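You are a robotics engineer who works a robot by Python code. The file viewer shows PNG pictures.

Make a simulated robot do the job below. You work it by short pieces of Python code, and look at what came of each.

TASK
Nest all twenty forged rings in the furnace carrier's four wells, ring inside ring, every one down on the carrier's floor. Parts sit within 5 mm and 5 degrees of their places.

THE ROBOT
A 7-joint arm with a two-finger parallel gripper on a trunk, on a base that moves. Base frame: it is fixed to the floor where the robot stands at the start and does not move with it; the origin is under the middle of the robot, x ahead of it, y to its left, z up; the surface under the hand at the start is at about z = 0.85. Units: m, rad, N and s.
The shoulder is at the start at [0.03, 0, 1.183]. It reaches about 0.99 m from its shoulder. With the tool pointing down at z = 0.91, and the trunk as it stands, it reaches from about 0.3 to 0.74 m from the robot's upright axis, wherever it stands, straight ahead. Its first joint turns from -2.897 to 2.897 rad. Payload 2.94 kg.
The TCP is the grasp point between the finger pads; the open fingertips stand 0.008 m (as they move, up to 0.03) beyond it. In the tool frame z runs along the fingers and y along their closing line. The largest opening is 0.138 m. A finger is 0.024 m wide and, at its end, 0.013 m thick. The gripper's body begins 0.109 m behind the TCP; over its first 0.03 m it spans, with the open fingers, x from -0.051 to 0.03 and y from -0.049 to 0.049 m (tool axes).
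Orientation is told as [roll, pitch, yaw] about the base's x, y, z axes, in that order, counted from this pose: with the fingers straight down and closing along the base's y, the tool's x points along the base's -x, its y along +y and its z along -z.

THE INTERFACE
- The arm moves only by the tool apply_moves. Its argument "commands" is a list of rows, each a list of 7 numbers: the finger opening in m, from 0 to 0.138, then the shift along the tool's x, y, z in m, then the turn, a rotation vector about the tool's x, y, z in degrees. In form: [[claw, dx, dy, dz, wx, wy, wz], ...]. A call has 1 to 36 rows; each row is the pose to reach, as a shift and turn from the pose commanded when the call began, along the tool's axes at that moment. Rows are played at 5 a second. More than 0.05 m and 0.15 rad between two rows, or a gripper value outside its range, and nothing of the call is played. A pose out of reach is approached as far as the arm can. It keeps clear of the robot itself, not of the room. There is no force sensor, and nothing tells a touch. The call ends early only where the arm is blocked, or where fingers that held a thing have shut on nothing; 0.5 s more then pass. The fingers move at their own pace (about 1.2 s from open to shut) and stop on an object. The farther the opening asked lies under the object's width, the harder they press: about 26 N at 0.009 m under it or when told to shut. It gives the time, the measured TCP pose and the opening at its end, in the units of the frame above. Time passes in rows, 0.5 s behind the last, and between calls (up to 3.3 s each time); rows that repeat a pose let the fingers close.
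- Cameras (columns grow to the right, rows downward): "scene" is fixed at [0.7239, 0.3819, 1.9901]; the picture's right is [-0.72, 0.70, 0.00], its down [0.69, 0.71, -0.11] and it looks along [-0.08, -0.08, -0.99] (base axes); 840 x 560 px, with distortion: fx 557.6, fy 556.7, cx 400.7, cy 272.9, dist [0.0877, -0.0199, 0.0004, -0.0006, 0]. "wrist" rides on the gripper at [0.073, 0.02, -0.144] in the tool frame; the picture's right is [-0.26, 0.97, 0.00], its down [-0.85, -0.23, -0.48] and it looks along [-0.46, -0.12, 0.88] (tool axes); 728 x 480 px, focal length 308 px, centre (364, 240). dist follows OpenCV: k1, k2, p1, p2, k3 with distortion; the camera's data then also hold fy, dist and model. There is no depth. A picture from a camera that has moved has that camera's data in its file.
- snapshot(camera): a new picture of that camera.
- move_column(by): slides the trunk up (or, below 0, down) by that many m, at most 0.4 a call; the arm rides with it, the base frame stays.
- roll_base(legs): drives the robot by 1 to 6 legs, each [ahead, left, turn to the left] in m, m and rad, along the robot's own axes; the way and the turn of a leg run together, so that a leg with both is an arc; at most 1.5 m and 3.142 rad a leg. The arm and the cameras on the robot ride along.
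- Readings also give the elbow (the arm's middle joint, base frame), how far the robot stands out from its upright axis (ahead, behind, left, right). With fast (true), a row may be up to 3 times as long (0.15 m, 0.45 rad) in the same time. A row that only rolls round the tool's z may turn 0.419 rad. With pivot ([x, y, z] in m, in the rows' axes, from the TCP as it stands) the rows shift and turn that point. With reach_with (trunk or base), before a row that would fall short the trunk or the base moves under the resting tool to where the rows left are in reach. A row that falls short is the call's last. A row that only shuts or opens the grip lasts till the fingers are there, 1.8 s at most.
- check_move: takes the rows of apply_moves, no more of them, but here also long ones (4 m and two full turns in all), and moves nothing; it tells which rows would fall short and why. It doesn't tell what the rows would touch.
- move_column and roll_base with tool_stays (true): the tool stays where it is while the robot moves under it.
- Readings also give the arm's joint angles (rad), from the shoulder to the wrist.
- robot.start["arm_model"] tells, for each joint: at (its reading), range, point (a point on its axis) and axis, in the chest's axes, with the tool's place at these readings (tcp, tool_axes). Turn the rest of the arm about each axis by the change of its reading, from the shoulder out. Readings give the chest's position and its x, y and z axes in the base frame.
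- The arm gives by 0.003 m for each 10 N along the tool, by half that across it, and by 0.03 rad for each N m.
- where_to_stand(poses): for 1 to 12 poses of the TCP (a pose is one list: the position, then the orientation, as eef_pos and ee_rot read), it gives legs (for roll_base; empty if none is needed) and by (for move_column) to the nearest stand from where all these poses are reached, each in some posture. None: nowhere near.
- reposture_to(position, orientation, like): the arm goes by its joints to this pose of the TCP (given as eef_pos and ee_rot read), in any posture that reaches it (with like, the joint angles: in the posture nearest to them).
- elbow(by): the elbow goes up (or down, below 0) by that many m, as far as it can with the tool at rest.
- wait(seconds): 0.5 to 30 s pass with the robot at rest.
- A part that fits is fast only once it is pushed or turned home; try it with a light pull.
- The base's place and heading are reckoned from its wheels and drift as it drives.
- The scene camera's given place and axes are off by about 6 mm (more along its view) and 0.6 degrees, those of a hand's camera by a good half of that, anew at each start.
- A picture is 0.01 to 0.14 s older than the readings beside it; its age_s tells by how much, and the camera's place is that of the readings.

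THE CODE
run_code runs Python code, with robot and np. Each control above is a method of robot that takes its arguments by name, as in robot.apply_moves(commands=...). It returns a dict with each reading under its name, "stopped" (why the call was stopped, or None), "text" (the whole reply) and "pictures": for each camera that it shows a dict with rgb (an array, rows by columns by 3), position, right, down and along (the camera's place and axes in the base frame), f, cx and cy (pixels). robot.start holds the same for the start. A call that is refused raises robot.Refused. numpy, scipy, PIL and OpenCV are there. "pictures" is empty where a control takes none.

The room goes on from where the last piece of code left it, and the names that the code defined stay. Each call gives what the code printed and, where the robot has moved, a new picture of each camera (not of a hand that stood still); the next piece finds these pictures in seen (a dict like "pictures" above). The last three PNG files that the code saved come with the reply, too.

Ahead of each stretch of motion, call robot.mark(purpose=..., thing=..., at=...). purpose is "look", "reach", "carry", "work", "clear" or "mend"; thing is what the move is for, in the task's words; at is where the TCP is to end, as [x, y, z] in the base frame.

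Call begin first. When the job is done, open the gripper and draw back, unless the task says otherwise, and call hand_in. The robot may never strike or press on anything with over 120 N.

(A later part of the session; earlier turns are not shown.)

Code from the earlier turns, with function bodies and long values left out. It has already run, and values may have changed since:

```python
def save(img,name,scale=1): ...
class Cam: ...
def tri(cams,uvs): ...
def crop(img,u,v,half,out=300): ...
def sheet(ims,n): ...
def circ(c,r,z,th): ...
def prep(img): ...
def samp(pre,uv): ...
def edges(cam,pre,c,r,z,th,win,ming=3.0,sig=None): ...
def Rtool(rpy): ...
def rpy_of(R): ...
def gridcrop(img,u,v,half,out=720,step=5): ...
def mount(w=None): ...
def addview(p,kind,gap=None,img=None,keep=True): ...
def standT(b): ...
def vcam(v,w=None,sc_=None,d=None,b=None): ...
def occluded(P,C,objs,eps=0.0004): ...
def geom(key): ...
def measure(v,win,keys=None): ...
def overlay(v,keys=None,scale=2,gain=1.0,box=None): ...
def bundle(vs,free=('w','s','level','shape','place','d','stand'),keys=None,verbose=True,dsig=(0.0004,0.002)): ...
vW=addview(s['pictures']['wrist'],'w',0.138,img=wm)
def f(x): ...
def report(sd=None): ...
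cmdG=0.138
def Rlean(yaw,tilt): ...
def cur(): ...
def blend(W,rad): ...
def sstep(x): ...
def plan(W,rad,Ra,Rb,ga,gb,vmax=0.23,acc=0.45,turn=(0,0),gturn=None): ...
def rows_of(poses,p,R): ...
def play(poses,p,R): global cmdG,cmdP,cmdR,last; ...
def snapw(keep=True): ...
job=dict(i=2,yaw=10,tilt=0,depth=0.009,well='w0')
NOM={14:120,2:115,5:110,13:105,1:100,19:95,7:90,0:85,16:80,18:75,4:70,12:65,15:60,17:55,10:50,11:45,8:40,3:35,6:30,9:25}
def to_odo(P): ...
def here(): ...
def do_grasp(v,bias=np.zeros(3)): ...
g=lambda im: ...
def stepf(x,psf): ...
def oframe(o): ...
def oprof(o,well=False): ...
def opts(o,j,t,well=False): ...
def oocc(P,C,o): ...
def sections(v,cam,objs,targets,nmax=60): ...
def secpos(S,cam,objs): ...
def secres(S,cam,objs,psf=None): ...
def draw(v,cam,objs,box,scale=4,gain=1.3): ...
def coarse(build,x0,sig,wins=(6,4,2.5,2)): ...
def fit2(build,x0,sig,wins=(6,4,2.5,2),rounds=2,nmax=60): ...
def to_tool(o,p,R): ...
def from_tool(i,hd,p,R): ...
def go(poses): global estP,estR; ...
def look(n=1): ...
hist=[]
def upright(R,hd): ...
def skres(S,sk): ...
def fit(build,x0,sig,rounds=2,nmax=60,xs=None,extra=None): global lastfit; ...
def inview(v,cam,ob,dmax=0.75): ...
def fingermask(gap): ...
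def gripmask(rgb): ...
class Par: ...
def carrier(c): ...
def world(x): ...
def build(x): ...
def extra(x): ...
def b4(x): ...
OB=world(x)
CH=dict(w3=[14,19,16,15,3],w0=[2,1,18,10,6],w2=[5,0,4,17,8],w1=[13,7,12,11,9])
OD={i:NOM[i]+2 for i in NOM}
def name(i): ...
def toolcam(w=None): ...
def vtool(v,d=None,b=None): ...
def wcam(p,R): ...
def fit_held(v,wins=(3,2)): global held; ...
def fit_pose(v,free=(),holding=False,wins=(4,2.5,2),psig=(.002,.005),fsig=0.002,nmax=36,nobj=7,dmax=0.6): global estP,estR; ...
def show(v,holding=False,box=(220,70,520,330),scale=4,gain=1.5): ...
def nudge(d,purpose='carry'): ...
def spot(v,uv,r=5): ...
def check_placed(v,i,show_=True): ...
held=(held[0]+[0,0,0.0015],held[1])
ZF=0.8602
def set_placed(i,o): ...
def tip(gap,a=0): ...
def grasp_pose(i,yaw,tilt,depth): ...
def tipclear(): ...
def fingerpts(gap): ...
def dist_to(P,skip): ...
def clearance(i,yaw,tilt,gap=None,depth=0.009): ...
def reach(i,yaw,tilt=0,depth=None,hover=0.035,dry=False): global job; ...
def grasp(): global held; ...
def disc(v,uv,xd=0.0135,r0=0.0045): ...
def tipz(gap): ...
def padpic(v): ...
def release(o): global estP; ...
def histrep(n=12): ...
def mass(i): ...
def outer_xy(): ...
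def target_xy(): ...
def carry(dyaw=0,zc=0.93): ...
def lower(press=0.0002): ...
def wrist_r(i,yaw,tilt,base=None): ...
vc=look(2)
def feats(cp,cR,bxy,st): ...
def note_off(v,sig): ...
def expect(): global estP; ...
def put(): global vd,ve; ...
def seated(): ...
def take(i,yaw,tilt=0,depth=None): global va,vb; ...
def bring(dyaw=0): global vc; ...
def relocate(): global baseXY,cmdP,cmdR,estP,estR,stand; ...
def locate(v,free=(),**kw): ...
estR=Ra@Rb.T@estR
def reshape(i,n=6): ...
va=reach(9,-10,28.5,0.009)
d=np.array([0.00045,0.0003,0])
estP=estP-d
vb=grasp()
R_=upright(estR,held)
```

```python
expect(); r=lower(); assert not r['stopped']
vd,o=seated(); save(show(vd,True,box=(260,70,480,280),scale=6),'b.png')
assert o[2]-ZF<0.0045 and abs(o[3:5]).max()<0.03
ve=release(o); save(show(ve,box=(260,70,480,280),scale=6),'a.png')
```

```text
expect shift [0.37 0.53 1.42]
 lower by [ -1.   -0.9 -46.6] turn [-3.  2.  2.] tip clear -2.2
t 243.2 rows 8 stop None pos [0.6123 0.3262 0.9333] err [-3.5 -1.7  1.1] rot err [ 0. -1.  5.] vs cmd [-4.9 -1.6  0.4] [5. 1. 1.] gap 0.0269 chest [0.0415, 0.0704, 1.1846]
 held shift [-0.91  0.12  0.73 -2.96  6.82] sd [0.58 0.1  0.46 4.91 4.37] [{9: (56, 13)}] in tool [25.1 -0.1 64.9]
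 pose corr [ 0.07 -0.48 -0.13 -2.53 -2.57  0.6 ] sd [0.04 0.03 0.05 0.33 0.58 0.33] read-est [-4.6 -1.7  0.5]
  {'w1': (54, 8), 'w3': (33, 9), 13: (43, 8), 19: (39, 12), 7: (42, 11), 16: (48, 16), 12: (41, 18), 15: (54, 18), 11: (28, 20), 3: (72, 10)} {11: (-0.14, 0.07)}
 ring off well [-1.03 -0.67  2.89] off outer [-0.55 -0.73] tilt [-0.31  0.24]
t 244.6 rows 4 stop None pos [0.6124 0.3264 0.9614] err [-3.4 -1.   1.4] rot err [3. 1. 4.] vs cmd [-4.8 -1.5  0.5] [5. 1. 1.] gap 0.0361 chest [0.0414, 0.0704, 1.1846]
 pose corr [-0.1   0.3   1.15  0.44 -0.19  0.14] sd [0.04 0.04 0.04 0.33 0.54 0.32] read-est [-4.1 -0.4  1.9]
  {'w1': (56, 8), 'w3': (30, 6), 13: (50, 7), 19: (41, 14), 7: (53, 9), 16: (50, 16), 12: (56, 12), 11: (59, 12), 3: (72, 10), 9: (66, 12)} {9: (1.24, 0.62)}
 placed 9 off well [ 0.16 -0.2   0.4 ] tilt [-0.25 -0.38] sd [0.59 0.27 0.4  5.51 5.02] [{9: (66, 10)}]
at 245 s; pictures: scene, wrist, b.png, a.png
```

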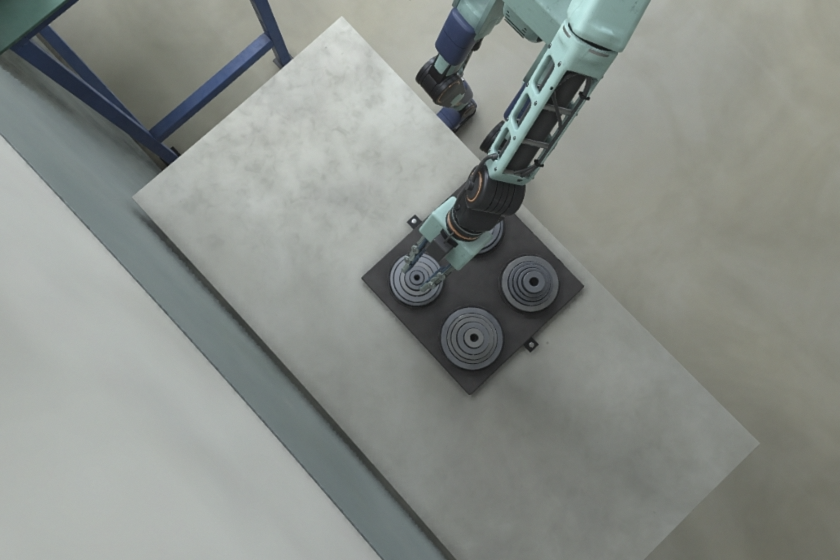

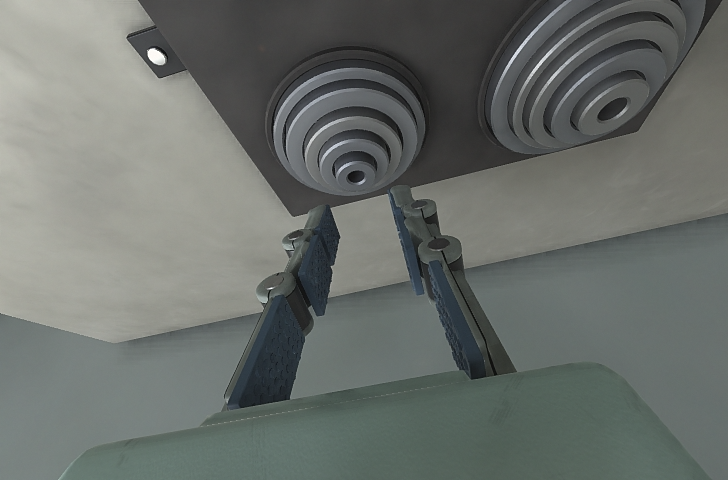

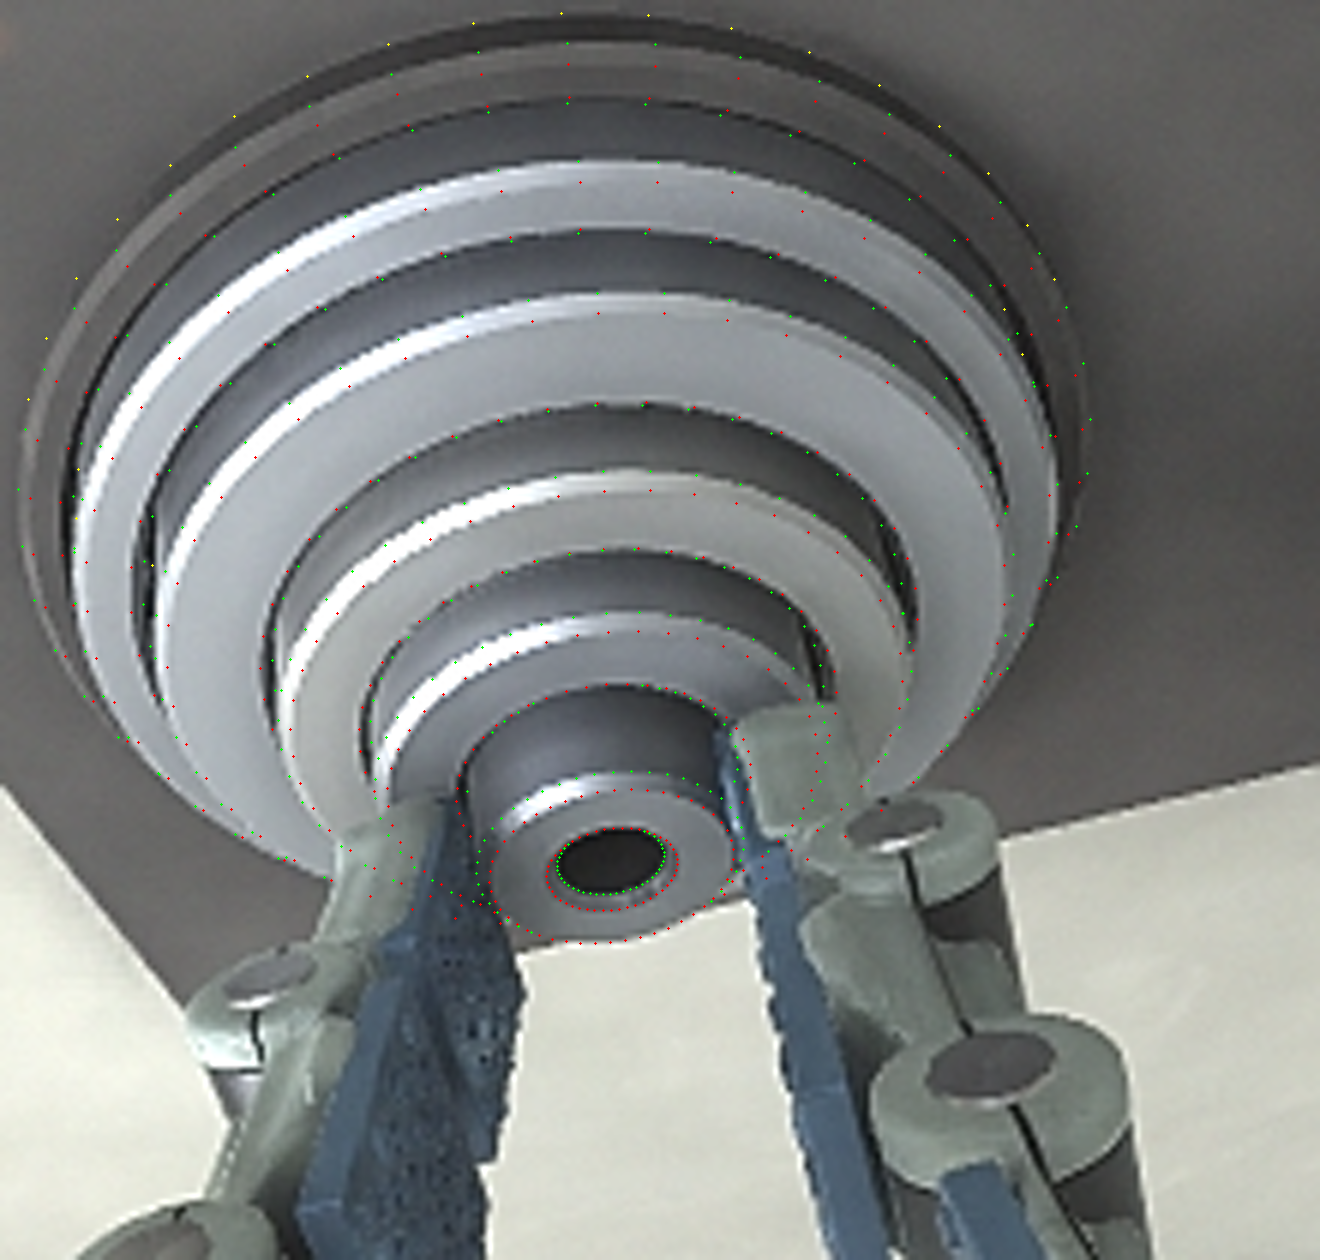

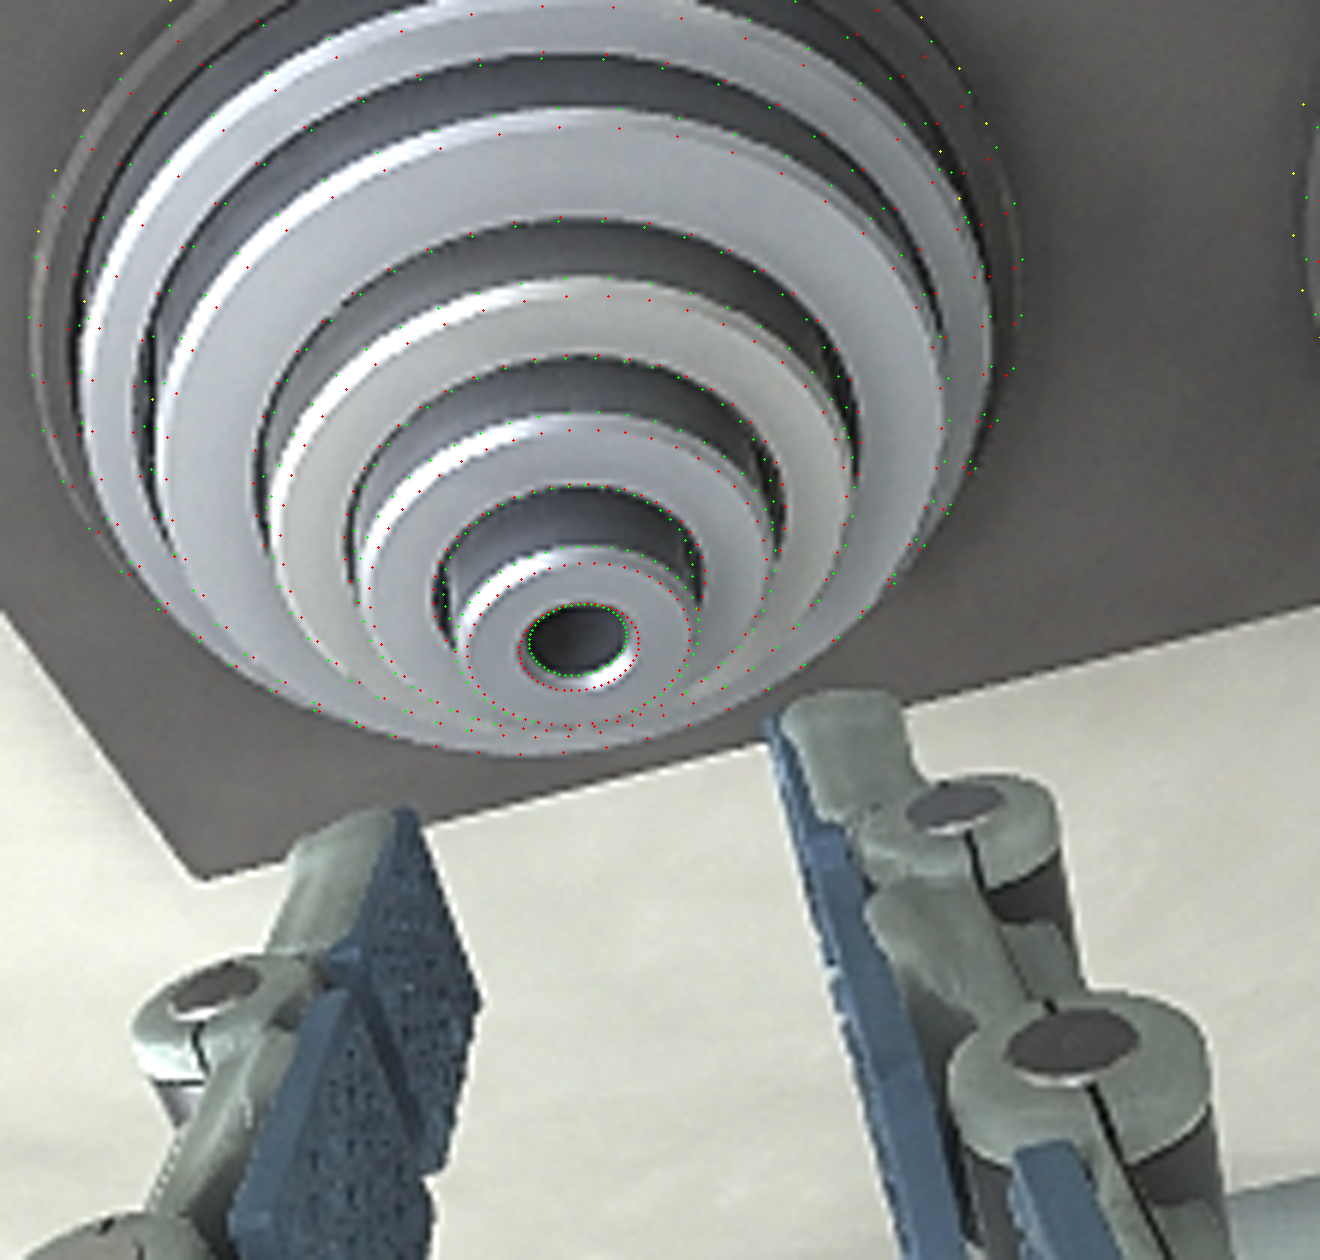

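```python
best=[]
for xx in(0.46,0.5,0.54):
    for yy in(0.2,0.25,0.3,0.35,0.4):
        cam=wcam(np.array([xx,yy,1.08]),Rlean(0,0)); u=cam.proj(np.vstack([opts(OB[i],1,np.linspace(0,6.28,24)) for i in NOM])).round().astype(int)
        ok=(u[:,0]>8)&(u[:,0]<720)&(u[:,1]>8)&(u[:,1]<470); best.append(((~vW['mask'][u[ok,1],u[ok,0]]).sum()/len(u),xx,yy))
print(sorted(best)[-4:]); _,xx,yy=max(best); q=np.array([xx,yy,1.08])
poses=plan([estP,estP+[0,0,0.06],q],[(0.055,0.09)],estR,Rlean(0,0),cmdG,0.138,turn=(0.01,0))
ck=robot.check_move(commands=rows_of(poses,estP,estR))['text']; assert 'every row' in ck,ck
robot.mark(purpose='clear',thing='furnace carrier',at=to_odo(q)); go(poses)
vf=look(3); locate(vf,nobj=24,wins=(4,3,2))
save(show(vf,box=(180,20,728,400),scale=3,gain=1.3),'a.png')
# every picture taken since a well was filled
done={}
for w,c in CH.items():
    g=(OD[c[-1]]+9)/1000
    done[w]=max(n for n,vv in enumerate(hist) if np.linalg.norm(vtool(vv)[0][:2]-OB[w][:2])<0.02 and abs(vv['gap']-g)<0.002)
for w,c in CH.items():
    for i in c:
        vs_=[(vv,wcam(*vtool(vv))) for vv in hist[done[w]:]]; vs_=[a for a in vs_ if i in inview(a[0],a[1],{i:OB[i]},0.55)]
        vs_=vs_[:1]+vs_[1:-1][::max(1,len(vs_)//3)]+vs_[-1:]
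        near={k:OB[k] for k in c+[w] if k!=i}
        def ob(x):
            o=OB[i].copy(); o[:5]+=x; return o
        x,sd,q_=fit(lambda x:[(vv,cam,{**near,i:ob(x)},[i]) for vv,cam in vs_],np.zeros(5),[.003]*3+[.05]*2,2,36); o=ob(x)
        print(w,OD[i],'off middle %.1f mm, above floor %.2f mm, tilt %.2f deg, %d pictures'%(np.linalg.norm(o[:2]-OB[w][:2])*1000,(o[2]-ZF)*1000,np.degrees(np.linalg.norm(o[3:5])),len(vs_)))
```

```text
[(np.float64(0.8791666666666667), 0.5, 0.35), (np.float64(0.9520833333333333), 0.54, 0.4), (np.float64(0.9833333333333333), 0.5, 0.4), (np.float64(0.9958333333333333), 0.46, 0.4)]
t 246.7 rows 8 stop None pos [0.4576 0.3984 1.0791] err [-2.4 -1.6 -0.9] rot err [ 3. -1.  8.] vs cmd [-3.7 -1.6 -0.5] [ 6. -1.  5.] gap 0.1375 chest [0.0415, 0.0704, 1.1846]
 pose corr [ 1.85  0.32 -0.41 -0.28 -0.77  4.03] sd [0.13 0.11 0.08 0.49 0.59 0.23] read-est [-5.2 -1.7  0.5]
  {'w0': (47, 4), 'w1': (45, 9), 'w2': (51, 3), 'w3': (34, 6), 14: (49, 6), 2: (39, 6), 5: (61, 4), 13: (31, 5), 1: (65, 7), 19: (40, 9), 7: (47, 6), 0: (61, 9), 16: (44, 8), 18: (61, 9), 4: (55, 8), 12: (46, 8), 15: (50, 10), 17: (58, 7), 10: (61, 10), 11: (43, 11), 8: (80, 4), 3: (51, 8), 6: (56, 8), 9: (30, 8)} {13: (-0.1, 0.02), 14: (-0.13, 0.02)}
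w3 122 off middle 0.2 mm, above floor 0.04 mm, tilt 0.11 deg, 5 pictures
w3 97 off middle 0.3 mm, above floor -0.08 mm, tilt 0.04 deg, 5 pictures
w3 82 off middle 0.4 mm, above floor -0.05 mm, tilt 0.04 deg, 5 pictures
w3 62 off middle 0.4 mm, above floor -0.03 mm, tilt 0.09 deg, 5 pictures
w3 37 off middle 1.0 mm, above floor -0.00 mm, tilt 0.17 deg, 5 pictures
w0 117 off middle 0.7 mm, above floor 0.04 mm, tilt 0.35 deg, 2 pictures
w0 102 off middle 1.3 mm, above floor -0.04 mm, tilt 0.22 deg, 2 pictures
w0 77 off middle 0.8 mm, above floor -0.12 mm, tilt 0.12 deg, 2 pictures
w0 52 off middle 0.9 mm, above floor -0.14 mm, tilt 0.12 deg, 2 pictures
w0 32 off middle 0.9 mm, above floor 0.05 mm, tilt 0.05 deg, 2 pictures
w2 112 off middle 0.3 mm, above floor -0.04 mm, tilt 0.18 deg, 5 pictures
w2 87 off middle 0.4 mm, above floor -0.11 mm, tilt 0.10 deg, 5 pictures
w2 72 off middle 0.4 mm, above floor -0.19 mm, tilt 0.19 deg, 5 pictures
w2 57 off middle 0.1 mm, above floor -0.13 mm, tilt 0.19 deg, 5 pictures
w2 42 off middle 0.4 mm, above floor -0.02 mm, tilt 0.23 deg, 5 pictures
w1 107 off middle 0.6 mm, above floor -0.06 mm, tilt 0.14 deg, 2 pictures
w1 92 off middle 0.9 mm, above floor -0.03 mm, tilt 0.09 deg, 2 pictures
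w1 67 off middle 0.5 mm, above floor -0.18 mm, tilt 0.13 deg, 2 pictures
w1 47 off middle 0.3 mm, above floor -0.49 mm, tilt 0.26 deg, 2 pictures
w1 27 off middle 0.7 mm, above floor 0.09 mm, tilt 0.65 deg, 2 pictures
at 247 s; pictures: scene, wrist, a.png
```

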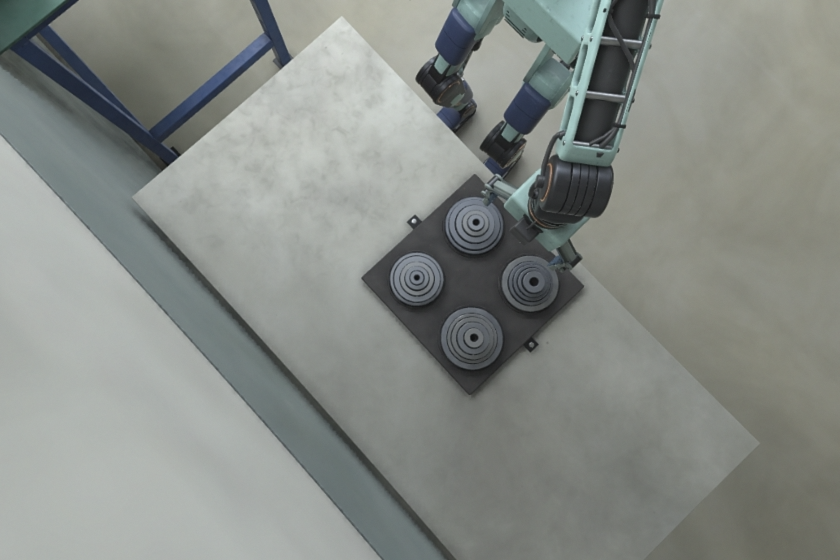

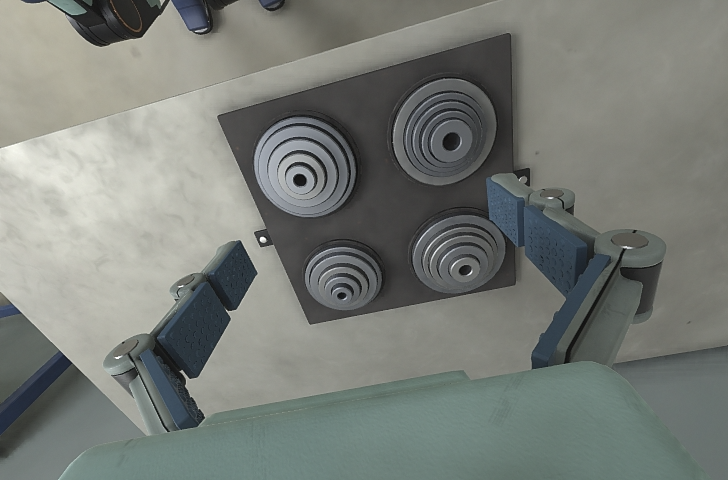

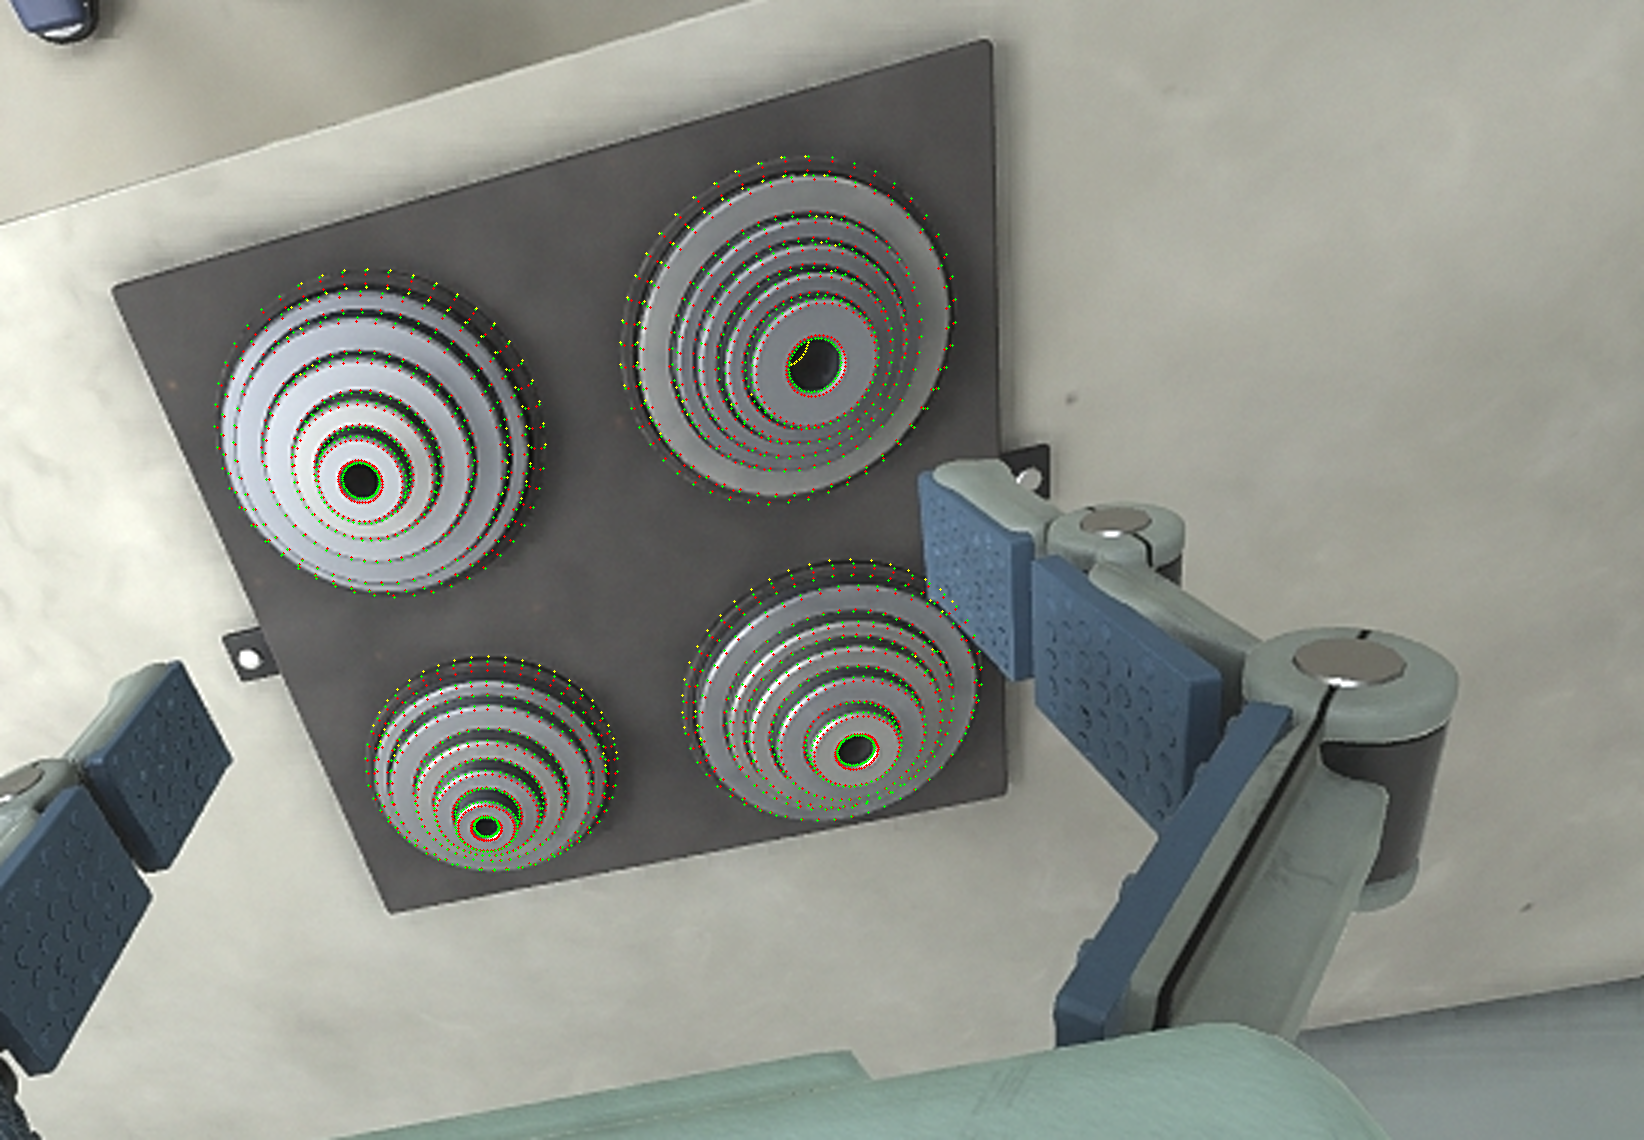

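Request:
hand_in()

```text
Handed in.
```

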